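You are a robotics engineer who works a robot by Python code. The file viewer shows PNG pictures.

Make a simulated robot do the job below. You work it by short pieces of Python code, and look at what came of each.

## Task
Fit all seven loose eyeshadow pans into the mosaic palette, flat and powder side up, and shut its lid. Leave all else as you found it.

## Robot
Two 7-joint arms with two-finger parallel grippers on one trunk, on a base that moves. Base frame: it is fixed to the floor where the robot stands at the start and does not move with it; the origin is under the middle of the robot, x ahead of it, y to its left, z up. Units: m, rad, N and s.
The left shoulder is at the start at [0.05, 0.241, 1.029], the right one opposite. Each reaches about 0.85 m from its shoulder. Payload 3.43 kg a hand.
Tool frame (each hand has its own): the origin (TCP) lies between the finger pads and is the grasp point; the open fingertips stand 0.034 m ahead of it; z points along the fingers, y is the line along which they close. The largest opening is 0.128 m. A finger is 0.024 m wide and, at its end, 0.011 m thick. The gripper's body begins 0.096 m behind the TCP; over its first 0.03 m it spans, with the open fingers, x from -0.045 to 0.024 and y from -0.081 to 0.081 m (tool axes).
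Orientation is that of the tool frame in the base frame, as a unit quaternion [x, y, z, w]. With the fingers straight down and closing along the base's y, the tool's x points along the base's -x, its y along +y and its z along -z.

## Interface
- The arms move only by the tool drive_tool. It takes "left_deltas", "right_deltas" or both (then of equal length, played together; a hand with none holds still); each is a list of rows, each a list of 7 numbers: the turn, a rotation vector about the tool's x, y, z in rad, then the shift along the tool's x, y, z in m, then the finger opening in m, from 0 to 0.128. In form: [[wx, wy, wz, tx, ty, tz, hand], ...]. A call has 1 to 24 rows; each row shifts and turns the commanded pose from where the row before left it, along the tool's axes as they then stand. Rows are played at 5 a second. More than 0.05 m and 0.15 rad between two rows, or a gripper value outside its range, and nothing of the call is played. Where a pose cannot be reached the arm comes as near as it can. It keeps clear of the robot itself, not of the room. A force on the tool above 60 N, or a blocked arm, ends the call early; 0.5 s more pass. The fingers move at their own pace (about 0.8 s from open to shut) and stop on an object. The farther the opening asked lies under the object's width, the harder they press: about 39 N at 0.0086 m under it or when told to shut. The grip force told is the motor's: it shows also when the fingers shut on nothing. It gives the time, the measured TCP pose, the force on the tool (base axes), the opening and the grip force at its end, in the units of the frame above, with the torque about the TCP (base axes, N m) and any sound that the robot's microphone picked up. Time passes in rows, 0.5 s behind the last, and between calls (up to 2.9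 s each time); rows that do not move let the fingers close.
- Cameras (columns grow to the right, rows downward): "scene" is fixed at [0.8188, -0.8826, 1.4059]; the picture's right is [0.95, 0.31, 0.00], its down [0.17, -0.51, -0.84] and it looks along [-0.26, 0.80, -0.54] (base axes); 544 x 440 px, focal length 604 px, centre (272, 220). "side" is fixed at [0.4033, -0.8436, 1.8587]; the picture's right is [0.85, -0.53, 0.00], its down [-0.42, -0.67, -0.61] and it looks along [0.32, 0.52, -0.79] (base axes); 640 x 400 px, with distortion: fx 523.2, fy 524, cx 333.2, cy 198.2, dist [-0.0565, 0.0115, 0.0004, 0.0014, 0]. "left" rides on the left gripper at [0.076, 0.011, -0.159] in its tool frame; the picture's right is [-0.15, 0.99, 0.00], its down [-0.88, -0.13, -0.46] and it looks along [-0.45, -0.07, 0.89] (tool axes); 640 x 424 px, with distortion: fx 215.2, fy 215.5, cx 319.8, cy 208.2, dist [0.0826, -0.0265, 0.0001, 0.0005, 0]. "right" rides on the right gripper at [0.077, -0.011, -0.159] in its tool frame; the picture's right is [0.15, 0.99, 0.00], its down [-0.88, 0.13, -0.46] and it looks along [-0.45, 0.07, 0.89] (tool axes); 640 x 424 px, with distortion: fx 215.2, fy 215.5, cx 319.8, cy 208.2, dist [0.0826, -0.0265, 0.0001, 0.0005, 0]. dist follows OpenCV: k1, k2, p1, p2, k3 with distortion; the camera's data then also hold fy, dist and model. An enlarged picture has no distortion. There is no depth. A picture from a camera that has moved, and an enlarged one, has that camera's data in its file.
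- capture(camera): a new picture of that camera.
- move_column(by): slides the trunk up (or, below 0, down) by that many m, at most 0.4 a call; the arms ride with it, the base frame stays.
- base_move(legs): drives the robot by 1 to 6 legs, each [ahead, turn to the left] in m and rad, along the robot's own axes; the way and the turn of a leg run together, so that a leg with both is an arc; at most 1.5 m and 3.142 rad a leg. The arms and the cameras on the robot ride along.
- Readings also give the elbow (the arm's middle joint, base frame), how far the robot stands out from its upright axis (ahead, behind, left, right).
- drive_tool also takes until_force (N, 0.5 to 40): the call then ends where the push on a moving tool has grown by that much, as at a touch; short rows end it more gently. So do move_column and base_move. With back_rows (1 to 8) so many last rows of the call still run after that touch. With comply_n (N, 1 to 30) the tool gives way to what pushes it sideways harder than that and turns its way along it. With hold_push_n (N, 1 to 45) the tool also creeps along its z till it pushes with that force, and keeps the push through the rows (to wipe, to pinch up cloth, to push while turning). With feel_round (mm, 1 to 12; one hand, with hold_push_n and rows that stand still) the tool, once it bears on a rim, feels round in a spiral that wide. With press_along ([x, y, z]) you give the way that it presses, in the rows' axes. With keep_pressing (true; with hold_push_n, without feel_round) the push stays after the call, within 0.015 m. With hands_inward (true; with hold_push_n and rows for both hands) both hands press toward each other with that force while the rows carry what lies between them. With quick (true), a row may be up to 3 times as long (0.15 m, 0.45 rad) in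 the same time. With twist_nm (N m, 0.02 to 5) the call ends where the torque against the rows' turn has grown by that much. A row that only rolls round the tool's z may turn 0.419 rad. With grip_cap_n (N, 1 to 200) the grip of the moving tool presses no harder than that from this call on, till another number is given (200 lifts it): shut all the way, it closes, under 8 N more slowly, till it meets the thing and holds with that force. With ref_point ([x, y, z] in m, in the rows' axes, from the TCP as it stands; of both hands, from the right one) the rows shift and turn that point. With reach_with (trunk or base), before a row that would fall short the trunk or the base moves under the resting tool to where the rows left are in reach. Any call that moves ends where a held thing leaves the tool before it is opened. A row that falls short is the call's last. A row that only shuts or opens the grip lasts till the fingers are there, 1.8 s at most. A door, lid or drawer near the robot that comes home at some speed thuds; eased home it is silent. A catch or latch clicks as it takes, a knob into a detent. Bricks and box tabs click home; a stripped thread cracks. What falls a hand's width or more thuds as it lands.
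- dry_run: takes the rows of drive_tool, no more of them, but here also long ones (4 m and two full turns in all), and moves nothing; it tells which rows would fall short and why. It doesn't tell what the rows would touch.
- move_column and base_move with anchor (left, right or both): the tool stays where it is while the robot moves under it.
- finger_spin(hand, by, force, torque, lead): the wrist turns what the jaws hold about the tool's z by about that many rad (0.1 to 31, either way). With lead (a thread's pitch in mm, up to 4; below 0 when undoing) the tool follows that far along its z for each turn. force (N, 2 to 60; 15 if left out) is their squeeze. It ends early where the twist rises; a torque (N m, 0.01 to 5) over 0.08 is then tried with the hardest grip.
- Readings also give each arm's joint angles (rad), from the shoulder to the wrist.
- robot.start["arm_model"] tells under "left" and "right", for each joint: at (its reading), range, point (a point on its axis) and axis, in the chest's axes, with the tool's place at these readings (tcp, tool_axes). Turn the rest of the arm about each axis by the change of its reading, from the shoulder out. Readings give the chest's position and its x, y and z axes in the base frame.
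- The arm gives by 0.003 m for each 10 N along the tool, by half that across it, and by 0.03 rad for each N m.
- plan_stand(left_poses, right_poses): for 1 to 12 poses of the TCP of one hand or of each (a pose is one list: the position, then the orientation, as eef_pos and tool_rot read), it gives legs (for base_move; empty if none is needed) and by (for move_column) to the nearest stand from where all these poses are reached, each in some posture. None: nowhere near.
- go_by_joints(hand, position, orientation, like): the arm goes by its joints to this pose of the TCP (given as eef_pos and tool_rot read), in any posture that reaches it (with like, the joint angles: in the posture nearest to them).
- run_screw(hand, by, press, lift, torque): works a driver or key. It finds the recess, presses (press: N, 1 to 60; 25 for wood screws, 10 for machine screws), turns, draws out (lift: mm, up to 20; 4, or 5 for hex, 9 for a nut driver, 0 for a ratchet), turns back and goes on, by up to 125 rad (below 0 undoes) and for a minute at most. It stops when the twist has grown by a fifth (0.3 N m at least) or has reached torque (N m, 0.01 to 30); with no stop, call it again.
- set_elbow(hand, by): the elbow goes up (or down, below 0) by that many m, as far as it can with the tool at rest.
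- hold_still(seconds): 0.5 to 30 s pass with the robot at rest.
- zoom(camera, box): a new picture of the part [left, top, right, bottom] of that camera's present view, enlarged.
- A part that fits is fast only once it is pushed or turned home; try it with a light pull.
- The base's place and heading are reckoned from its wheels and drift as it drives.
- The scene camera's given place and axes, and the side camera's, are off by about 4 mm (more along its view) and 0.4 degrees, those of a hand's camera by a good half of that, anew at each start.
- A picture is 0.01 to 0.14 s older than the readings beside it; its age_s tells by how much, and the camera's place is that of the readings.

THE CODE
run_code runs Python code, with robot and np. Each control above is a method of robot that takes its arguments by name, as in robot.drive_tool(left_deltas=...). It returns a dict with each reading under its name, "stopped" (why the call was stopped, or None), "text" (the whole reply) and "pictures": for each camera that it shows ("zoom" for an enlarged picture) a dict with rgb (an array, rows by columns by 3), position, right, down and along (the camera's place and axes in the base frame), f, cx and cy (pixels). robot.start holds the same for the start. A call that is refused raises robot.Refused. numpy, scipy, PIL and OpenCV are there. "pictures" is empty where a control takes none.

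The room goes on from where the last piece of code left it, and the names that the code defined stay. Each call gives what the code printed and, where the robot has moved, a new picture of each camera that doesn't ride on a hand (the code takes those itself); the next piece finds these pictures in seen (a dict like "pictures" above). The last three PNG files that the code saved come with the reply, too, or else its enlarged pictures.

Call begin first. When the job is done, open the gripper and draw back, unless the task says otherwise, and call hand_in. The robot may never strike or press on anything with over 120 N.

Request:
begin()

```text
The code runs in /workdir/runs/start0.
clock: 0.0
left_eef_pos: [0.4402, 0.006, 1.021]
left_tool_rot: [0.0, 1.0, 0.0, 0.0]
left_force: [-0.5, -0.3, 0.4]
left_wrist_torque: [-0.01, 0.01, -0.01]
left_grip_width: 0.1279
left_grasp_force: 0.0
left_joint angles: [1.967, 0.147, -1.372, 1.302, -1.243, 1.908, -1.89]
left_elbow: [0.3349, 0.2682, 1.1518]
right_eef_pos: [0.3914, -0.3239, 1.0742]
right_tool_rot: [0.0, 1.0, 0.001, 0.0]
right_force: [-0.1, 0.3, -0.6]
right_wrist_torque: [0.01, -0.03, 0.0]
right_grip_width: 0.1279
right_grasp_force: 0.0
right_joint angles: [2.445, 0.962, -1.827, 1.614, -1.04, 2.011, -2.431]
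right_elbow: [0.1767, -0.4847, 1.1721]
trunk travel left (down, up): [-0.2, 0.201]
robot x, y, heading: [-0.0058, 0.0014, -0.003]
stands out: [0.485, 0.28, 0.332, 0.551]
chest position: [0.0, 0.0007, 1.0296]
chest axes: [[1.0, 0.0, 0.0], [0.0, 1.0, 0.0], [0.0, 0.0, 1.0]]
at 0 s; pictures: scene, side
```

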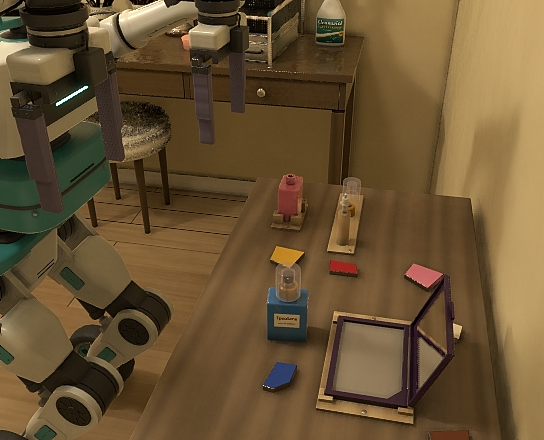

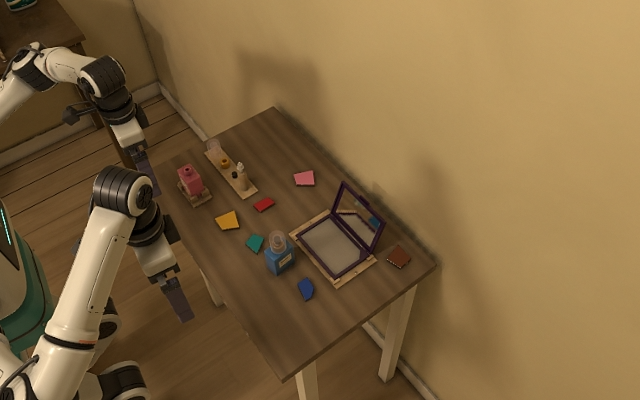

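```python
import numpy as np, cv2
from PIL import Image
print(robot.start.keys())
print(robot.start['text'] if 'text' in robot.start else '')
def save(p,name,scale=1):
    im=Image.fromarray(p['rgb'])
    if scale!=1: im=im.resize((int(im.width*scale),int(im.height*scale)),Image.LANCZOS)
    im.save(name)
z1=robot.zoom(camera='side',box=[170,130,440,330])
print(z1.keys(), {k:v for k,v in z1['pictures']['zoom'].items() if k!='rgb'}, z1['pictures']['zoom']['rgb'].shape)
save(z1['pictures']['zoom'],'a.png')
z2=robot.zoom(camera='scene',box=[240,200,520,440])
save(z2['pictures']['zoom'],'b.png')
c=robot.capture(camera='left')
save(c['pictures']['left'],'c.png')
print({k:v for k,v in c['pictures']['left'].items() if k!='rgb'})
print(robot.start['arm_model'])
```

```text
dict_keys(['stopped', 'text', 'clock', 'left_eef_pos', 'left_tool_rot', 'left_force', 'left_wrist_torque', 'left_grip_width', 'left_grasp_force', 'left_joint angles', 'left_elbow', 'right_eef_pos', 'right_tool_rot', 'right_force', 'right_wrist_torque', 'right_grip_width', 'right_grasp_force', 'right_joint angles', 'right_elbow', 'trunk travel left (down, up)', 'robot x, y, heading', 'stands out', 'chest position', 'chest axes', 'pictures', 'arm_model'])
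clock: 0.0
left_eef_pos: [0.4402, 0.006, 1.021]
left_tool_rot: [0.0, 1.0, 0.0, 0.0]
left_force: [-0.5, -0.3, 0.4]
left_wrist_torque: [-0.01, 0.01, -0.01]
left_grip_width: 0.1279
left_grasp_force: 0.0
left_joint angles: [1.967, 0.147, -1.372, 1.302, -1.243, 1.908, -1.89]
left_elbow: [0.3349, 0.2682, 1.1518]
right_eef_pos: [0.3914, -0.3239, 1.0742]
right_tool_rot: [0.0, 1.0, 0.001, 0.0]
right_force: [-0.1, 0.3, -0.6]
right_wrist_torque: [0.01, -0.03, 0.0]
right_grip_width: 0.1279
right_grasp_force: 0.0
right_joint angles: [2.445, 0.962, -1.827, 1.614, -1.04, 2.011, -2.431]
right_elbow: [0.1767, -0.4847, 1.1721]
trunk travel left (down, up): [-0.2, 0.201]
robot x, y, heading: [-0.0058, 0.0014, -0.003]
stands out: [0.485, 0.28, 0.332, 0.551]
chest position: [0.0, 0.0007, 1.0296]
chest axes: [[1.0, 0.0, 0.0], [0.0, 1.0, 0.0], [0.0, 0.0, 1.0]]
dict_keys(['stopped', 'text', '1.97 times; it has an f, cx and cy of its own', 'pictures']) {'position': array([ 0.4033, -0.8436,  1.8587]), 'right': array([ 0.8503, -0.5264,  0.    ]), 'down': array([-0.4167, -0.6731, -0.6109]), 'along': array([ 0.3216,  0.5194, -0.7917]), 'f': 1030.4, 'cx': 376.7, 'cy': 135.1, 'age_s': 0.042} (397, 640, 3)
{'position': array([0.3627, 0.0182, 1.1825]), 'right': array([ 1.442e-01,  9.895e-01, -1.000e-04]), 'down': array([ 0.881 , -0.1284,  0.4553]), 'along': array([ 0.4505, -0.0657, -0.8903]), 'f': 215.2, 'cx': 319.8, 'cy': 208.2, 'fy': 215.5, 'dist': array([ 0.0826, -0.0265,  0.0001,  0.0005,  0.    ]), 'model': 'radial', 'age_s': 0.047}
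{'left': {'at': [1.96646, 0.14713, -1.37113, 1.30202, -1.2425, 1.90817, -1.89037], 'range': [[-1.15192, 2.96706], [-0.40143, 2.56563], [-2.56563, 2.56563], [0.03491, 2.51327], [-2.86234, 2.86234], [-2.00713, 2.00713], [-3.00197, 3.00197]], 'point': [[0.05, 0.1767, 0.0], [0.05, 0.2411, 0.0], [0.1349, 0.2548, 0.0355], [0.3341, 0.2672, 0.1229], [0.3799, 0.1892, 0.1608], [0.4403, 0.0064, 0.2283], [0.4403, 0.0064, 0.1733]], 'axis': [[0.0, -1.0, 0.0], [-0.3854, 0.0, 0.9228], [-0.9128, -0.1465, -0.3812], [0.4045, -0.1963, -0.8932], [-0.2965, 0.8958, -0.3311], [0.9494, 0.3142, -0.0001], [0.0, 0.0002, 1.0]], 'slides': [False, False, False, False, False, False, False], 'tcp': [0.4403, 0.0064, -0.0077], 'tool_axes': [[-1.0, 0.0, 0.0], [0.0, 1.0, -0.0002], [0.0, -0.0002, -1.0]]}, 'right': {'at': [2.44468, 0.96133, -1.82701, 1.6153, -1.04004, 2.00992, -2.43142], 'range': [[-1.15192, 2.96706], [-0.40143, 2.56563], [-2.56563, 2.56563], [0.03491, 2.51327], [-2.86234, 2.86234], [-2.00713, 2.00713], [-3.00197, 3.00197]], 'point': [[0.05, -0.1768, 0.0], [0.05, -0.2412, 0.0], [0.0842, -0.3174, 0.0408], [0.178, -0.4842, 0.145], [0.2518, -0.4435, 0.195], [0.3919, -0.3232, 0.2818], [0.3919, -0.3232, 0.2268]], 'axis': [[0.0, -1.0, 0.0], [0.7668, 0.0, -0.6418], [0.3675, -0.8199, 0.439], [-0.6084, 0.1451, 0.7802], [0.6864, 0.5897, 0.4256], [-0.6516, 0.7586, -0.0003], [0.0006, 0.0001, -1.0]], 'slides': [False, False, False, False, False, False, False], 'tcp': [0.392, -0.3232, 0.0458], 'tool_axes': [[-1.0, 0.0004, -0.0006], [0.0004, 1.0, 0.0001], [0.0006, 0.0001, -1.0]]}}
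at 0 s; pictures: a.png, b.png, c.png
```

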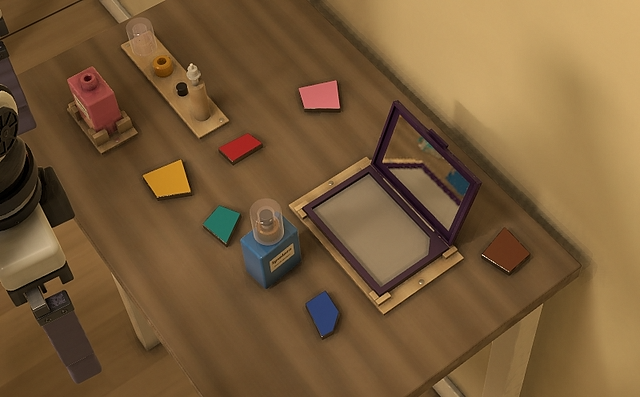

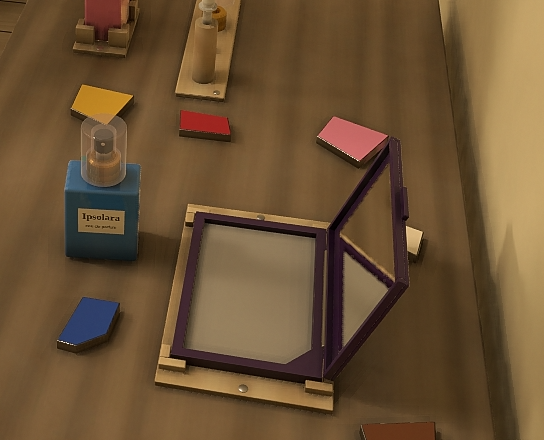

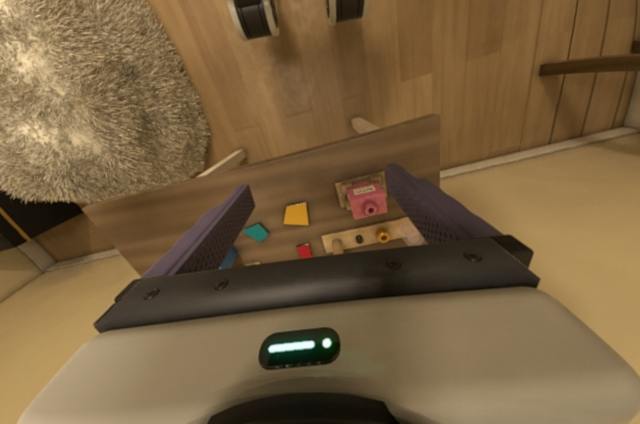

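```python
z1=robot.zoom(camera='side',box=[280,170,420,300]); P1=z1['pictures']['zoom']; save(P1,'a.png',1.5)
z2=robot.zoom(camera='scene',box=[310,260,480,440]); P2=z2['pictures']['zoom']; save(P2,'b.png',1.5)
z3=robot.zoom(camera='side',box=[200,160,330,310]); P3=z3['pictures']['zoom']; save(P3,'c.png',1.5)
for P in (P1,P2,P3): print({k:v for k,v in P.items() if k!='rgb'},P['rgb'].shape)
```

```text
{'position': array([ 0.4033, -0.8436,  1.8587]), 'right': array([ 0.8503, -0.5264,  0.    ]), 'down': array([-0.4167, -0.6731, -0.6109]), 'along': array([ 0.3216,  0.5194, -0.7917]), 'f': 1595.1, 'cx': 268.6, 'cy': 85.9, 'age_s': 0.042} (397, 640, 3)
{'position': array([ 0.8188, -0.8826,  1.4059]), 'right': array([0.9511, 0.3088, 0.    ]), 'down': array([ 0.1668, -0.5138, -0.8415]), 'along': array([-0.2599,  0.8004, -0.5402]), 'f': 1477.5, 'cx': -28.7, 'cy': -97.8, 'age_s': 0.046} (440, 544, 3)
{'position': array([ 0.4033, -0.8436,  1.8587]), 'right': array([ 0.8503, -0.5264,  0.    ]), 'down': array([-0.4167, -0.6731, -0.6109]), 'along': array([ 0.3216,  0.5194, -0.7917]), 'f': 1377.4, 'cx': 500.9, 'cy': 100.9, 'age_s': 0.042} (397, 640, 3)
at 0 s; pictures: a.png, b.png, c.png
```

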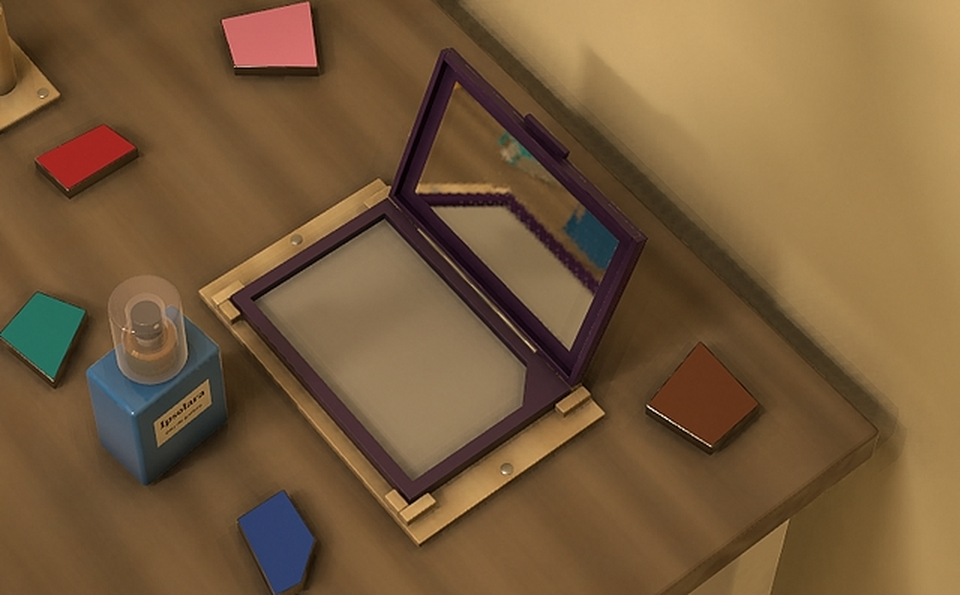

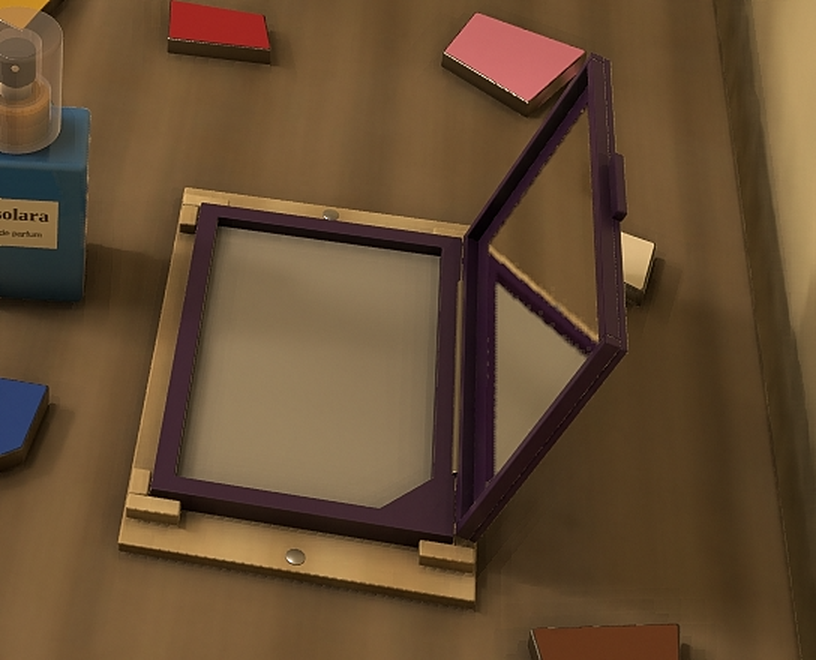

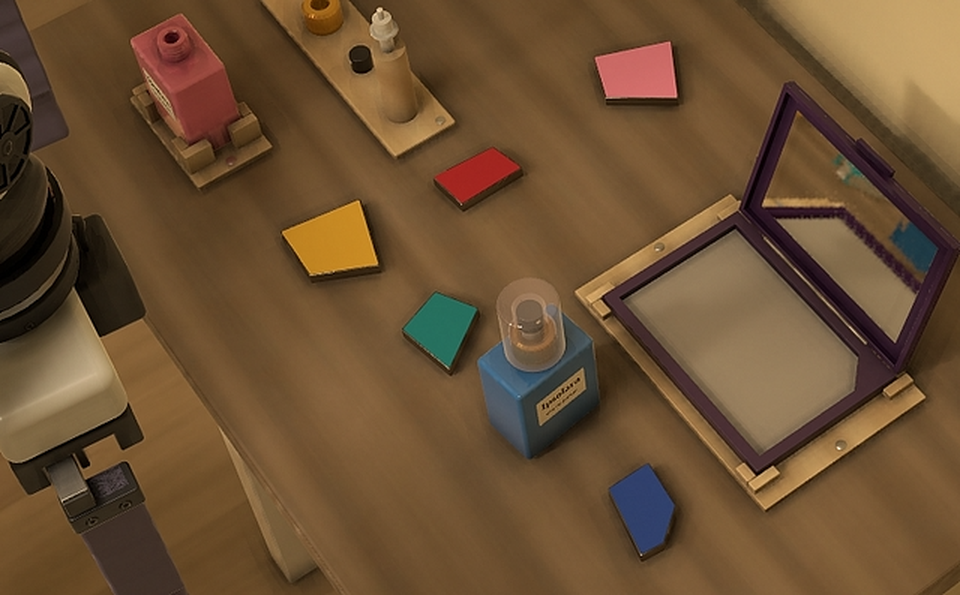

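```python
from scipy.spatial.transform import Rotation as Rot
def ray(P,u,v):
    if 'dist' in P and P.get('dist') is not None:
        K=np.array([[P['f'],0,P['cx']],[0,P.get('fy',P['f']),P['cy']],[0,0,1]])
        x,y=cv2.undistortPointsIter(np.array([[[u,v]]],float),K,np.array(P['dist']),None,None,(3,100,1e-9))[0,0]
    else:
        x=(u-P['cx'])/P['f']; y=(v-P['cy'])/P['f']
    d=np.array(P['along'])+x*np.array(P['right'])+y*np.array(P['down'])
    return np.array(P['position']),d/np.linalg.norm(d)
def onz(P,u,v,z):
    o,d=ray(P,u,v); return o+d*(z-o[2])/d[2]
def tri(obs):
    A=np.zeros((3,3));b=np.zeros(3);rs=[]
    for P,u,v in obs:
        o,d=ray(P,u,v); M=np.eye(3)-np.outer(d,d);A+=M;b+=M@o;rs.append((o,M))
    X=np.linalg.solve(A,b)
    return X,[float(np.linalg.norm(M@(X-o))) for o,M in rs]
def proj(P,X):
    X=np.atleast_2d(X)-np.array(P['position'])
    z=X@P['along']; x=X@P['right']/z; y=X@P['down']/z
    if 'dist' in P:
        k1,k2,p1,p2,k3=P['dist']; r2=x*x+y*y; s=1+k1*r2+k2*r2**2+k3*r2**3
        x,y=x*s+2*p1*x*y+p2*(r2+2*x*x), y*s+p1*(r2+2*y*y)+2*p2*x*y
    return np.c_[P['f']*x+P['cx'],P.get('fy',P['f'])*y+P['cy']]
np.set_printoptions(precision=4,suppress=True,linewidth=150)
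s=1/1.5
pts={'in_nearleft':((256,298),(218,218)),'in_farleft':((385,213),(441,248)),'in_nearright':((415,480),(176,475)),
'cut1':((523,405),(380,509)),'cut2':((526,366),(432,477)),'lidL':((446,48),(592,55)),'lidR':((646,238),(626,349)),
'board_nr':((421,541),(119,544)),'board_fr':((605,411),(475,601)),'screw':((506,468),(295,557)),'screw2':((296,240),(331,215)),
'pinkA':((221,19),(476,13)),'pinkB':((234,67),(443,53)),'pinkC':((318,66),(527,103)),'redA':((35,161),(172,1)),'redB':((70,189),(168,37)),'redC':((136,150),(270,52)),'brown':((700,343),(680,625))}
for k,(a,b) in pts.items():
    print(k,*tri([(P1,a[0]*s,a[1]*s),(P2,b[0]*s,b[1]*s)]))
```

```text
in_nearleft [ 0.7099 -0.1989  0.7898] [0.0007668921672230922, 0.0007668921672231603]
in_farleft [ 0.799  -0.1855  0.7868] [0.0005738579004537879, 0.0005738579004536292]
in_nearright [ 0.7243 -0.3367  0.7892] [0.0002904559888686675, 0.000290455988868692]
cut1 [ 0.7962 -0.3275  0.7869] [0.0002196222114576591, 0.000219622211457656]
cut2 [ 0.8112 -0.3079  0.7869] [0.0004962359384574358, 0.0004962359384573629]
lidL [ 0.8432 -0.1751  0.8891] [0.001548639586389573, 0.0015486395863897194]
lidR [ 0.8648 -0.3273  0.8864] [2.830168779080996e-05, 2.8301687790755656e-05]
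board_nr [ 0.7111 -0.3635  0.7788] [0.0009955914721746432, 0.0009955914721747332]
board_fr [ 0.8335 -0.3493  0.7782] [0.0006568744542408429, 0.0006568744542408265]
screw [ 0.7709 -0.3504  0.7785] [0.0003986468640061099, 0.0003986468640061351]
screw2 [ 0.7519 -0.1686  0.7767] [0.00011432529681563896, 0.00011432529681587201]
pinkA [ 0.7931 -0.0095  0.7788] [0.0007362504066646512, 0.0007362504066648048]
pinkB [ 0.7821 -0.0448  0.7783] [0.0004474576904381955, 0.0004474576904382494]
pinkC [ 0.8229 -0.0717  0.7802] [0.0009099849282159096, 0.0009099849282158363]
redA [ 0.6538 -0.0444  0.7778] [0.00026360136478784416, 0.0002636013647877967]
redB [ 0.66   -0.076   0.7817] [0.0007594504908313916, 0.0007594504908313678]
redC [ 0.7059 -0.0673  0.777 ] [0.00014708937209547822, 0.00014708937209535408]
brown [ 0.8997 -0.3423  0.782 ] [0.00046634034780325325, 0.0004663403478031308]
at 0 s; pictures: none, as the robot has not moved
```

```python
S0=robot.start['pictures']['side']; C0=robot.start['pictures']['scene']
for k,(u,v) in {'nr':(281,379),'fr':(437,263),'fl':(275,107),'nl':(157,165),'blue':(306,288),'brown':(398,256),'teal':(255,242),'yellow':(227,220),'red':(264,204),'pink':(304,178),'perf':(280,262)}.items():
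    print(k,onz(S0,u,v,0.772))
print('white',onz(P2,640/1.5,260/1.5,0.779))
for k,(u,v) in {'nl':(258,178),'fl':(471,198),'e':(138,438)}.items(): print(k,onz(C0,u,v,0.77))
for k,(u,v) in {'legnr':(310,399),'legfr':(385,381),'legnl':(217,305)}.items(): print(k,onz(S0,u,v,0.0))
print('perfume top',tri([(P3,530/1.5,300/1.5),(z2['pictures']['zoom'],20/1.5,22/1.5)]))
q=[0,1,0,0]
poses=[[0.9,-0.37,0.81]+q,[0.88,-0.2,0.81]+q,[0.8,-0.03,0.81]+q,[0.6,-0.05,0.81]+q,[0.62,-0.33,0.81]+q,[0.9,-0.37,0.95]+q,[0.88,-0.2,0.98]+q]
r=robot.plan_stand(right_poses=poses);print(r['text'])
z=robot.zoom(camera='scene',box=[0,100,272,440]);save(z['pictures']['zoom'],'a.png',1.5)
c=robot.capture(camera='right');save(c['pictures']['right'],'b.png',1.5)
```

```text
nr [ 0.502  -0.4772  0.772 ]
fr [ 0.9533 -0.4285  0.772 ]
fl [0.8783 0.2599 0.772 ]
nl [0.4893 0.2264 0.772 ]
blue [ 0.6527 -0.3209  0.772 ]
brown [ 0.8852 -0.3632  0.772 ]
teal [ 0.6087 -0.1449  0.772 ]
yellow [ 0.5776 -0.0477  0.772 ]
red [ 0.6814 -0.0519  0.772 ]
pink [ 0.8138 -0.0305  0.772 ]
perf [ 0.6343 -0.2277  0.772 ]
white [ 0.8764 -0.1594  0.779 ]
nl [0.4313 0.2117 0.77  ]
fl [0.8777 0.2665 0.77  ]
e [ 0.5093 -0.4706  0.77  ]
legnr [ 0.6248 -0.3317  0.    ]
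legfr [ 0.8833 -0.4175  0.    ]
legnl [ 0.497   0.1682 -0.    ]
perfume top (array([ 0.634 , -0.2376,  0.8992]), [0.000561743801969501, 0.0005617438019695842])
legs: [[0.0, -0.244], [0.3092, 0.0], [0.0, 0.506]]
by: 0.1
at 0 s; pictures: scene, side, a.png, b.png
```

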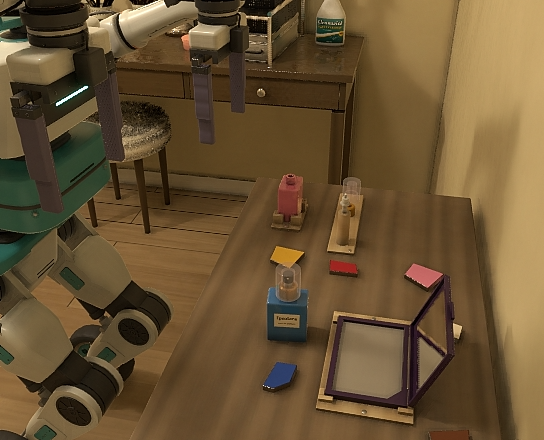

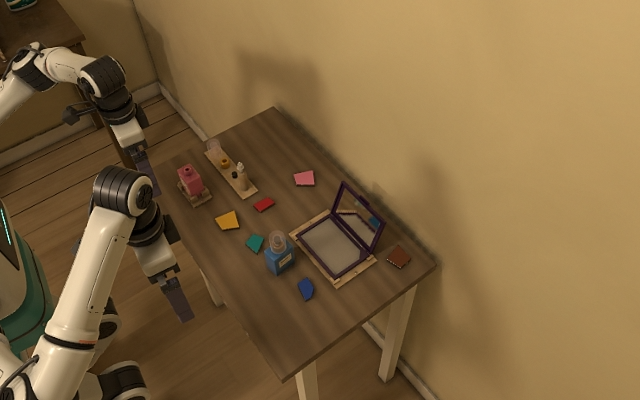

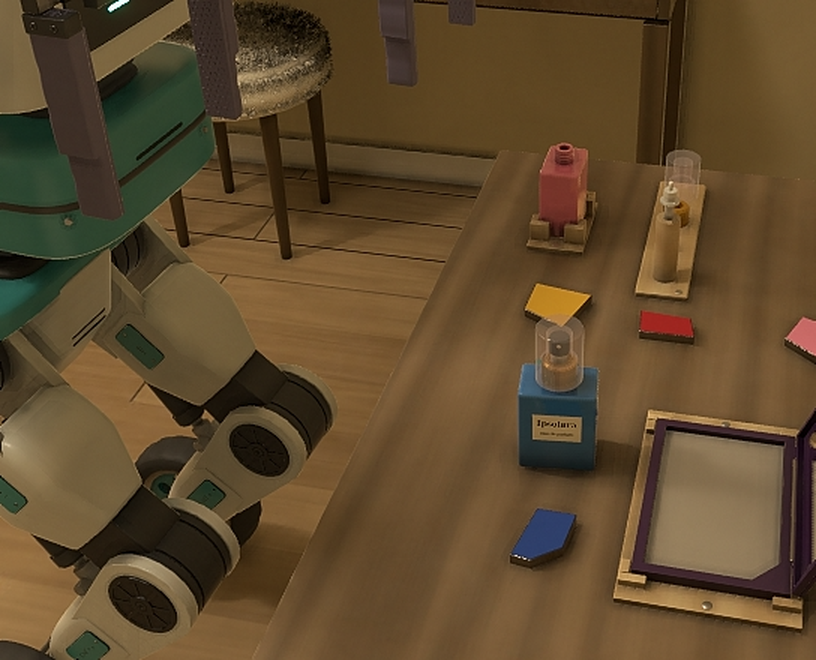

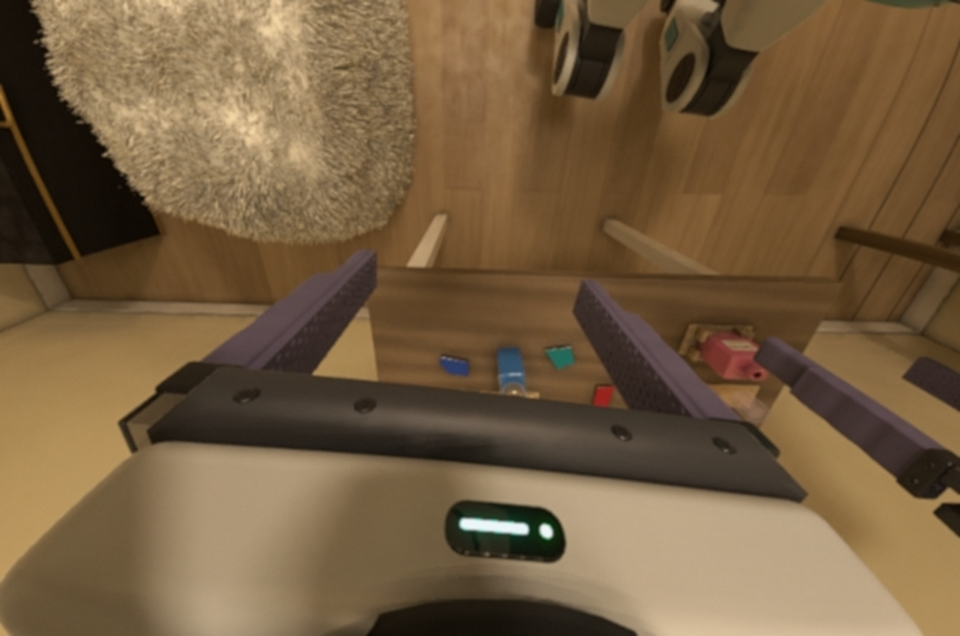

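```python
import pickle
def zoom_at(cam,Pfull,X,mag=6):
    u,v=proj(Pfull,X)[0]
    H,W=Pfull['rgb'].shape[:2]
    w,h=W/mag/2,H/mag/2
    u=min(max(u,w),W-w); v=min(max(v,h),H-h)
    return robot.zoom(camera=cam,box=[float(u-w),float(v-h),float(u+w),float(v+h)])['pictures']['zoom']
rough={'blue':(0.649,-0.323),'brown':(0.882,-0.366),'teal':(0.607,-0.149),'yellow':(0.576,-0.052),'red':(0.679,-0.056),'pink':(0.811,-0.035),'white':(0.876,-0.16),
'c_nl':(0.71,-0.199),'c_fl':(0.8,-0.186),'c_nr':(0.724,-0.337),'c_fr':(0.80,-0.32),'pal':(0.76,-0.26)}
ZS={};ZC={}
for k,xy in rough.items():
    X=np.array([*xy,0.78])
    ZS[k]=zoom_at('side',S0,X); ZC[k]=zoom_at('scene',C0,X)
    print(k,ZS[k]['f'],ZC[k]['f'])
pickle.dump((ZS,ZC,S0,C0),open('z0.pkl','wb'))
def mont(ims,name,cols=3):
    h=max(i.shape[0] for i in ims);w=max(i.shape[1] for i in ims)
    rows=(len(ims)+cols-1)//cols
    M=np.zeros((rows*h,cols*w,3),np.uint8)
    for n,i in enumerate(ims): M[n//cols*h:n//cols*h+i.shape[0],n%cols*w:n%cols*w+i.shape[1]]=i
    Image.fromarray(M).save(name)
ks=['blue','brown','teal','yellow','red','pink']
mont([ZS[k]['rgb'][:,120:520] for k in ks],'a.png')
mont([ZC[k]['rgb'] for k in ['blue','white','pal','yellow','red','pink']],'b.png')
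save(ZS['pal'],'c.png',2)
```

```text
blue 3091.3 3623.4
brown 3099.3 3625.3
teal 3095.3 3625.3
yellow 3095.3 3623.4
red 3111.4 3623.4
pink 3107.4 3628.3
white 3111.4 3623.4
c_nl 3107.4 3628.3
c_fl 3115.4 3625.3
c_nr 3103.3 3623.4
c_fr 3111.4 3625.3
pal 3115.4 3623.4
at 0 s; pictures: a.png, b.png, c.png
```

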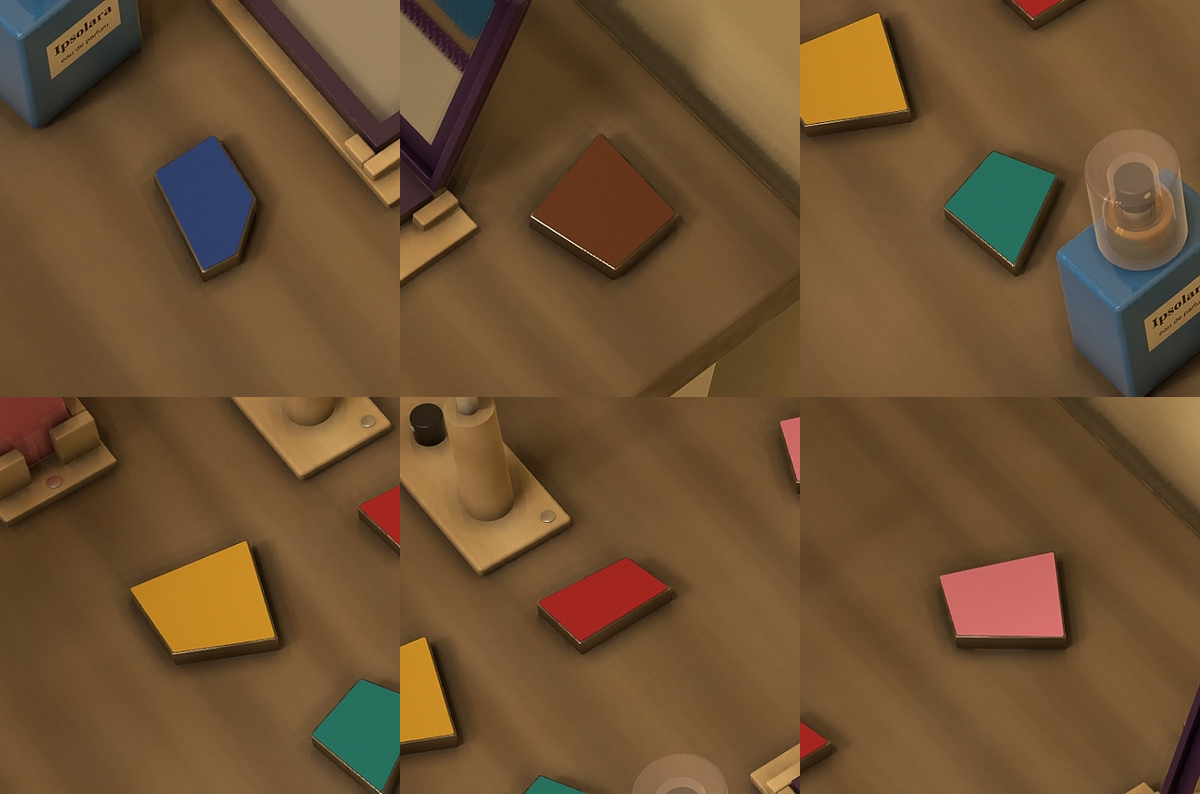

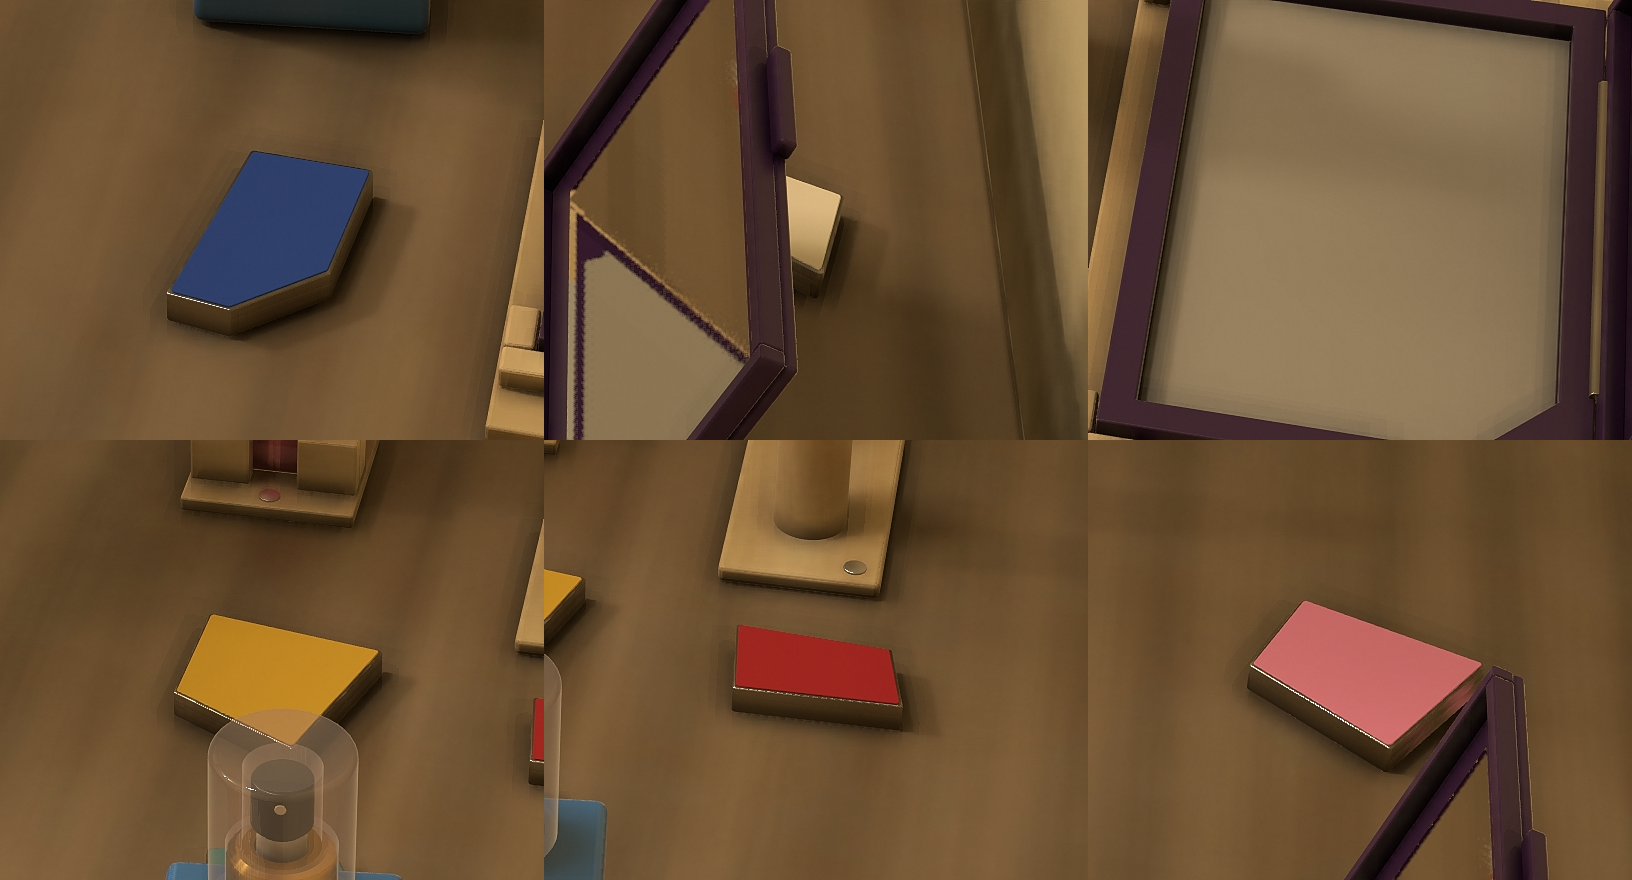

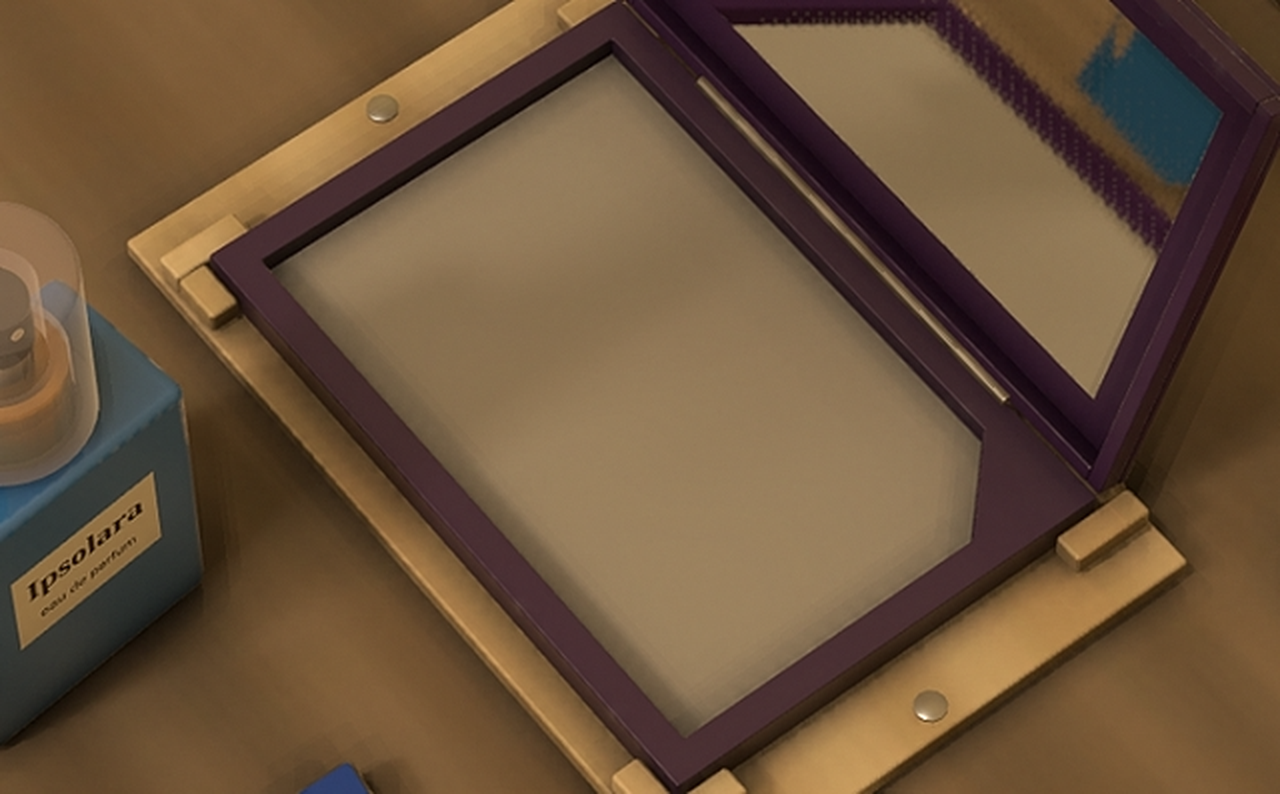

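```python
Pz=z['pictures']['zoom']; Pr=c['pictures']['right']
print('left knee',tri([(Pz,258/1.5,450/1.5),(Pr,681/1.5,75/1.5)]))
print('right knee',tri([(Pz,143/1.5,603/1.5),(Pr,562/1.5,62/1.5)]))
print('legs',onz(Pr,443/1.5,215/1.5,0),onz(Pr,608/1.5,225/1.5,0))
print('table edge',onz(Pr,380/1.5,268/1.5,0.771),onz(Pr,838/1.5,283/1.5,0.771))
print('rug',onz(Pr,412/1.5,150/1.5,0.0),onz(Pr,412/1.5,10/1.5,0.0))
for yy in (0.0,0.05,0.1,0.13):
    o,d=ray(C0,110,170); t=(yy-o[1])/d[1]; print('belly',o+t*d)
    o,d=ray(C0,111,130); t=(yy-o[1])/d[1]; print('belly top',o+t*d)
z=robot.zoom(camera='side',box=[0,180,260,400]);save(z['pictures']['zoom'],'a.png',1.5);Pz2=z['pictures']['zoom']
```

```text
left knee (array([0.1336, 0.0823, 0.3443]), [0.003231297639635312, 0.0032312976396352516])
right knee (array([ 0.1444, -0.1839,  0.3587]), [0.0009959152408738395, 0.0009959152408737701])
legs [ 0.5622 -0.4349  0.    ] [0.5117 0.1768 0.    ]
table edge [ 0.4985 -0.4576  0.771 ] [0.4264 0.2097 0.771 ]
rug [ 0.3695 -0.5563  0.    ] [ 0.0269 -0.5694  0.    ]
belly [0.205  0.     0.8595]
belly top [ 0.2212 -0.      0.9451]
belly [0.1702 0.05   0.8285]
belly top [0.1873 0.05   0.919 ]
belly [0.1355 0.1    0.7976]
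belly top [0.1534 0.1    0.8929]
belly [0.1146 0.13   0.779 ]
belly top [0.1331 0.13   0.8772]
at 0 s; pictures: a.png
```

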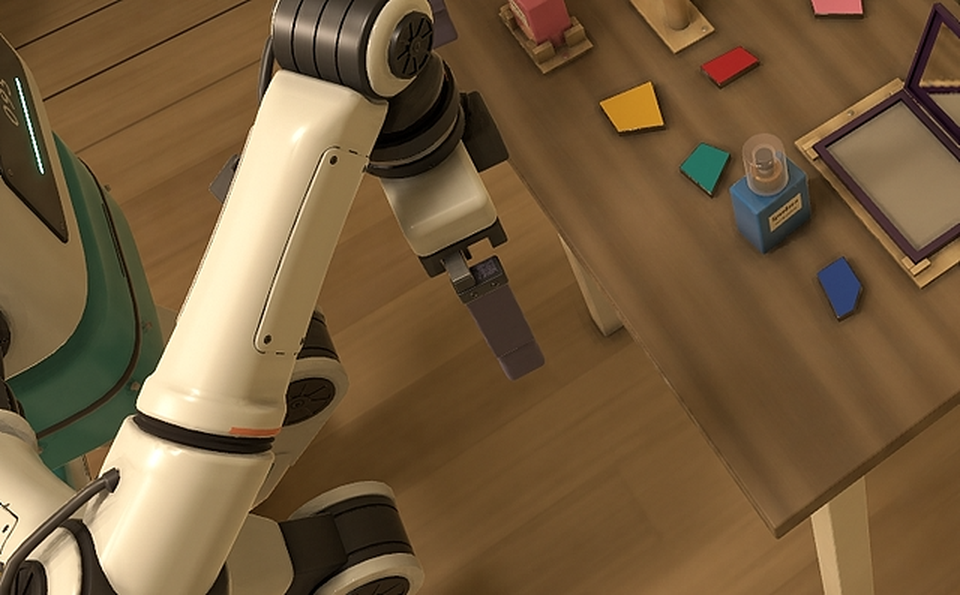

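```python
print(tri([(Pz,67/1.5,222/1.5),(Pz2,137/1.5,386/1.5)]),tri([(Pz,205/1.5,131/1.5),(Pz2,146/1.5,327/1.5)]))
r=robot.move_column(by=0.13); print(r['text'])
r=robot.base_move(legs=[[0,-0.21],[0.2,0]]); print(r['text'])
```

```text
(array([ 0.1153, -0.1237,  0.8162]), [0.0010425440011643248, 0.0010425440011644594]) (array([ 0.1764, -0.0574,  0.86  ]), [0.052801308031143274, 0.05280130803114326])
clock: 2.1
left_eef_pos: [0.4395, 0.0067, 1.1488]
left_tool_rot: [0.0, 1.0, 0.0, 0.0]
left_force: [-0.1, 0.1, -0.8]
left_wrist_torque: [-0.01, 0.0, 0.02]
left_grip_width: 0.1279
left_grasp_force: 0.0
left_joint angles: [1.963, 0.148, -1.37, 1.306, -1.244, 1.908, -1.888]
left_elbow: [0.3349, 0.2669, 1.2807]
right_eef_pos: [0.3916, -0.3227, 1.2035]
right_tool_rot: [0.0, 1.0, 0.001, 0.0]
right_force: [-0.2, 0.7, -0.2]
right_wrist_torque: [0.04, -0.02, 0.01]
right_grip_width: 0.1279
right_grasp_force: 0.1
right_joint angles: [2.447, 0.962, -1.833, 1.618, -1.038, 2.007, -2.433]
right_elbow: [0.1757, -0.485, 1.3061]
trunk travel left (down, up): [-0.33, 0.071]
robot x, y, heading: [-0.0058, 0.0014, -0.003]
stands out: [0.485, 0.28, 0.333, 0.552]
chest position: [0.0013, -0.0001, 1.1587]
chest axes: [[1.0, 0.0, -0.0002], [0.0, 1.0, 0.0001], [0.0002, -0.0001, 1.0]]
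clock: 4.8
left_eef_pos: [0.6317, -0.1302, 1.1505]
left_tool_rot: [0.106, 0.994, 0.0, 0.0]
left_force: [0.3, 0.0, 0.7]
left_wrist_torque: [0.01, 0.02, 0.01]
left_grip_width: 0.1279
left_grasp_force: 0.1
left_joint angles: [1.965, 0.147, -1.37, 1.302, -1.244, 1.909, -1.89]
left_elbow: [0.582, 0.145, 1.2802]
right_eef_pos: [0.5153, -0.4408, 1.2051]
right_tool_rot: [0.105, 0.994, -0.001, 0.0]
right_force: [0.5, 0.2, -0.3]
right_wrist_torque: [0.04, 0.0, -0.02]
right_grip_width: 0.1279
right_grasp_force: 0.1
right_joint angles: [2.449, 0.962, -1.831, 1.618, -1.038, 2.009, -2.431]
right_elbow: [0.2737, -0.5568, 1.3027]
trunk travel left (down, up): [-0.33, 0.071]
robot x, y, heading: [0.1977, -0.0454, -0.211]
stands out: [0.486, 0.28, 0.332, 0.551]
chest position: [0.2001, -0.0443, 1.1584]
chest axes: [[0.9777, -0.2101, -0.0005], [0.2101, 0.9777, 0.0], [0.0004, -0.0001, 1.0]]
at 5 s; pictures: scene, side
```

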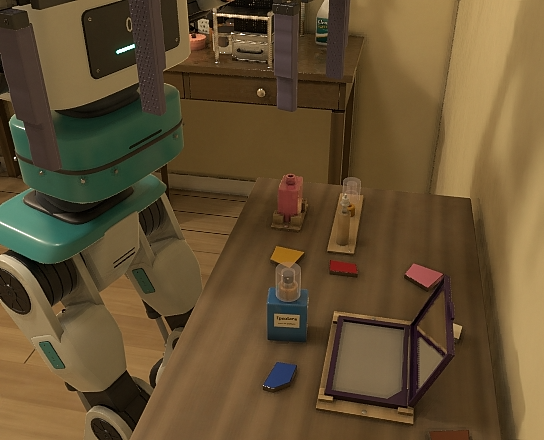

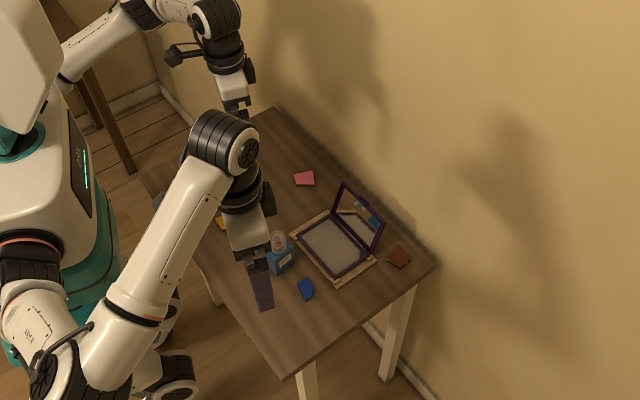

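```python
r=robot.base_move(legs=[[0.08,0],[0,0.311]]); print(r['text'])
c=robot.capture(camera='right');save(c['pictures']['right'],'a.png',1.5)
c=robot.capture(camera='left');save(c['pictures']['left'],'b.png',1.5)
```

```text
clock: 7.2
left_eef_pos: [0.7165, -0.0114, 1.151]
left_tool_rot: [-0.048, 0.999, 0.0, -0.001]
left_force: [0.8, 0.4, 0.8]
left_wrist_torque: [-0.02, 0.03, 0.0]
left_grip_width: 0.1279
left_grasp_force: 0.2
left_joint angles: [1.965, 0.147, -1.37, 1.302, -1.244, 1.909, -1.89]
left_elbow: [0.5848, 0.2355, 1.2804]
right_eef_pos: [0.7007, -0.3445, 1.2056]
right_tool_rot: [-0.05, 0.999, 0.001, 0.0]
right_force: [0.1, 0.2, 0.7]
right_wrist_torque: [0.02, 0.0, -0.01]
right_grip_width: 0.1279
right_grasp_force: 0.1
right_joint angles: [2.447, 0.963, -1.829, 1.62, -1.038, 2.009, -2.429]
right_elbow: [0.5051, -0.527, 1.3042]
trunk travel left (down, up): [-0.33, 0.071]
robot x, y, heading: [0.2766, -0.0624, 0.099]
stands out: [0.485, 0.28, 0.333, 0.552]
chest position: [0.279, -0.0596, 1.1584]
chest axes: [[0.9953, 0.0972, 0.0], [-0.0972, 0.9953, -0.0002], [0.0, 0.0002, 1.0]]
at 7 s; pictures: scene, side, a.png, b.png
```

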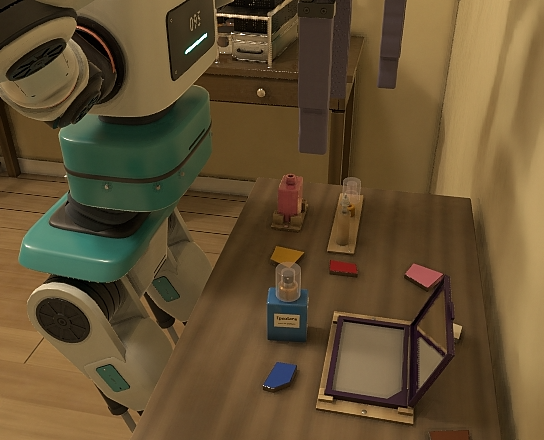

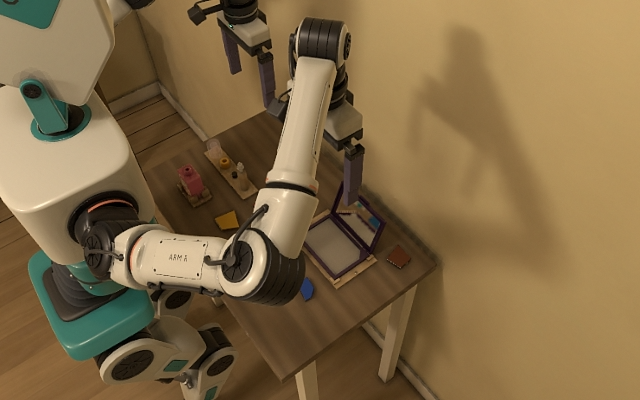

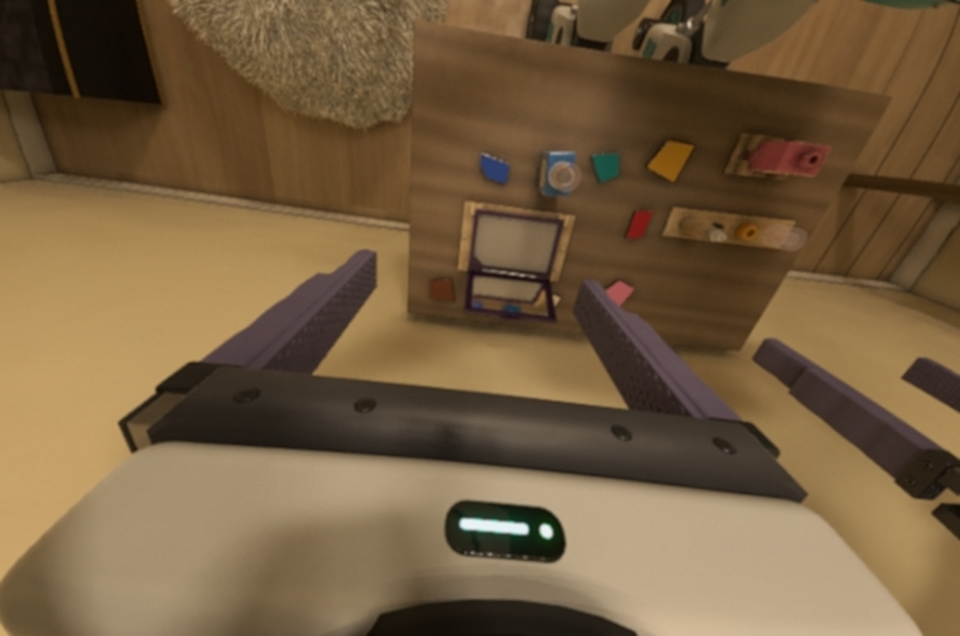

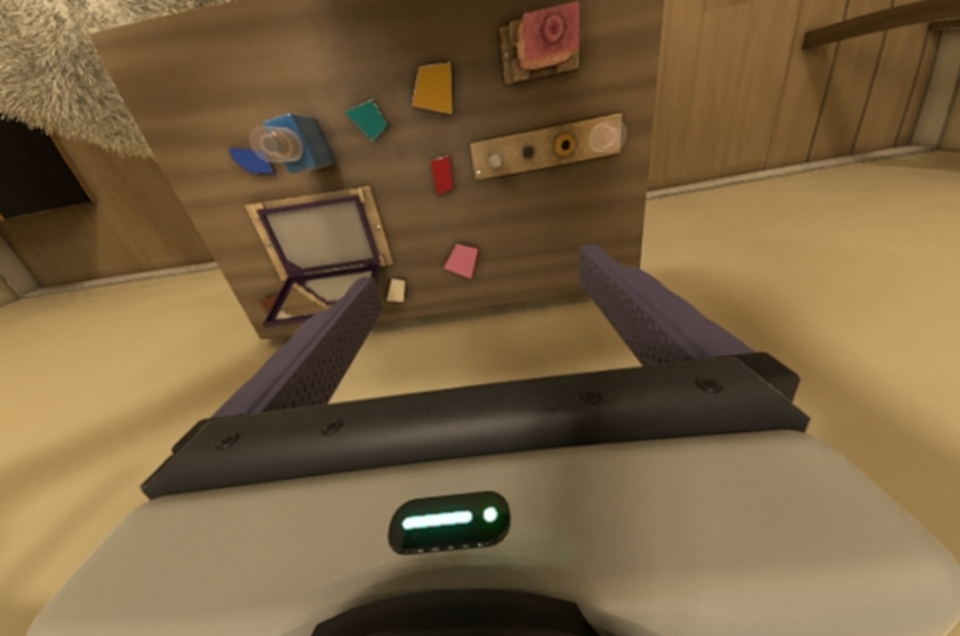

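```python
ST=dict(r)
print(r['right_tool_rot'],r['right_eef_pos'])
def upd(r):
    for k,v in r.items():
        if k not in('pictures',): ST[k]=v
    return r
def pose(h): return np.array(ST[h+'_eef_pos'],float),Rot.from_quat(ST[h+'_tool_rot'])
def Rdown(yaw): return Rot.from_euler('z',yaw)*Rot.from_quat([0,1,0,0])
def brief(r,hs=('right',)):
    for h in hs:
        p,R=pose(h); M=R.as_matrix()
        print(h,'t=%.1f'%r['clock'],'p',p,'yaw %.2f'%np.degrees(np.arctan2(-M[0,1],M[1,1])),'z',M[:,2],'F',r[h+'_force'],'T',r[h+'_wrist_torque'],'w',r[h+'_grip_width'],'g',r[h+'_grasp_force'],'q',r[h+'_joint angles'],'stop',r['stopped'])
    ex=[l for l in r['text'].split('\n') if not l.startswith(('clock','left_','right_','trunk travel','robot x','stands out','chest'))]
    if ex: print('  |',' | '.join(ex))
OPEN={'left':0.128,'right':0.128}
def mkrows(p0,R0,p1,R1,w,step=0.03,astep=0.12,nmin=1):
    rv=(R0.inv()*R1).as_rotvec(); d=np.array(p1)-p0
    n=max(nmin,int(np.ceil(np.linalg.norm(d)/step)),int(np.ceil(np.linalg.norm(rv)/astep)))
    rows=[];R=R0
    for i in range(n):
        t=R.inv().apply(d/n)
        rows.append([*map(float,rv/n),*map(float,t),float(w)]); R=R*Rot.from_rotvec(rv/n)
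    return rows
zl=robot.zoom(camera='left',box=[210,158,317,229]);save(zl['pictures']['zoom'],'a.png',1.5)
print({k:v for k,v in zl['pictures']['zoom'].items() if k!='rgb'})
print(zl['text'])
```

```text
[-0.05, 0.999, 0.001, 0.0] [0.7007, -0.3445, 1.2056]
{'position': array([ 0.638 , -0.0077,  1.3104]), 'right': array([ 0.0488,  0.9988, -0.0008]), 'down': array([ 0.8891, -0.0431,  0.4556]), 'along': array([ 0.455 , -0.0229, -0.8902]), 'f': 1286.7, 'cx': 650.5, 'cy': 298.3, 'age_s': 0.044}
5.98 times; it has an f, cx and cy of its own
at 7 s; pictures: a.png
```

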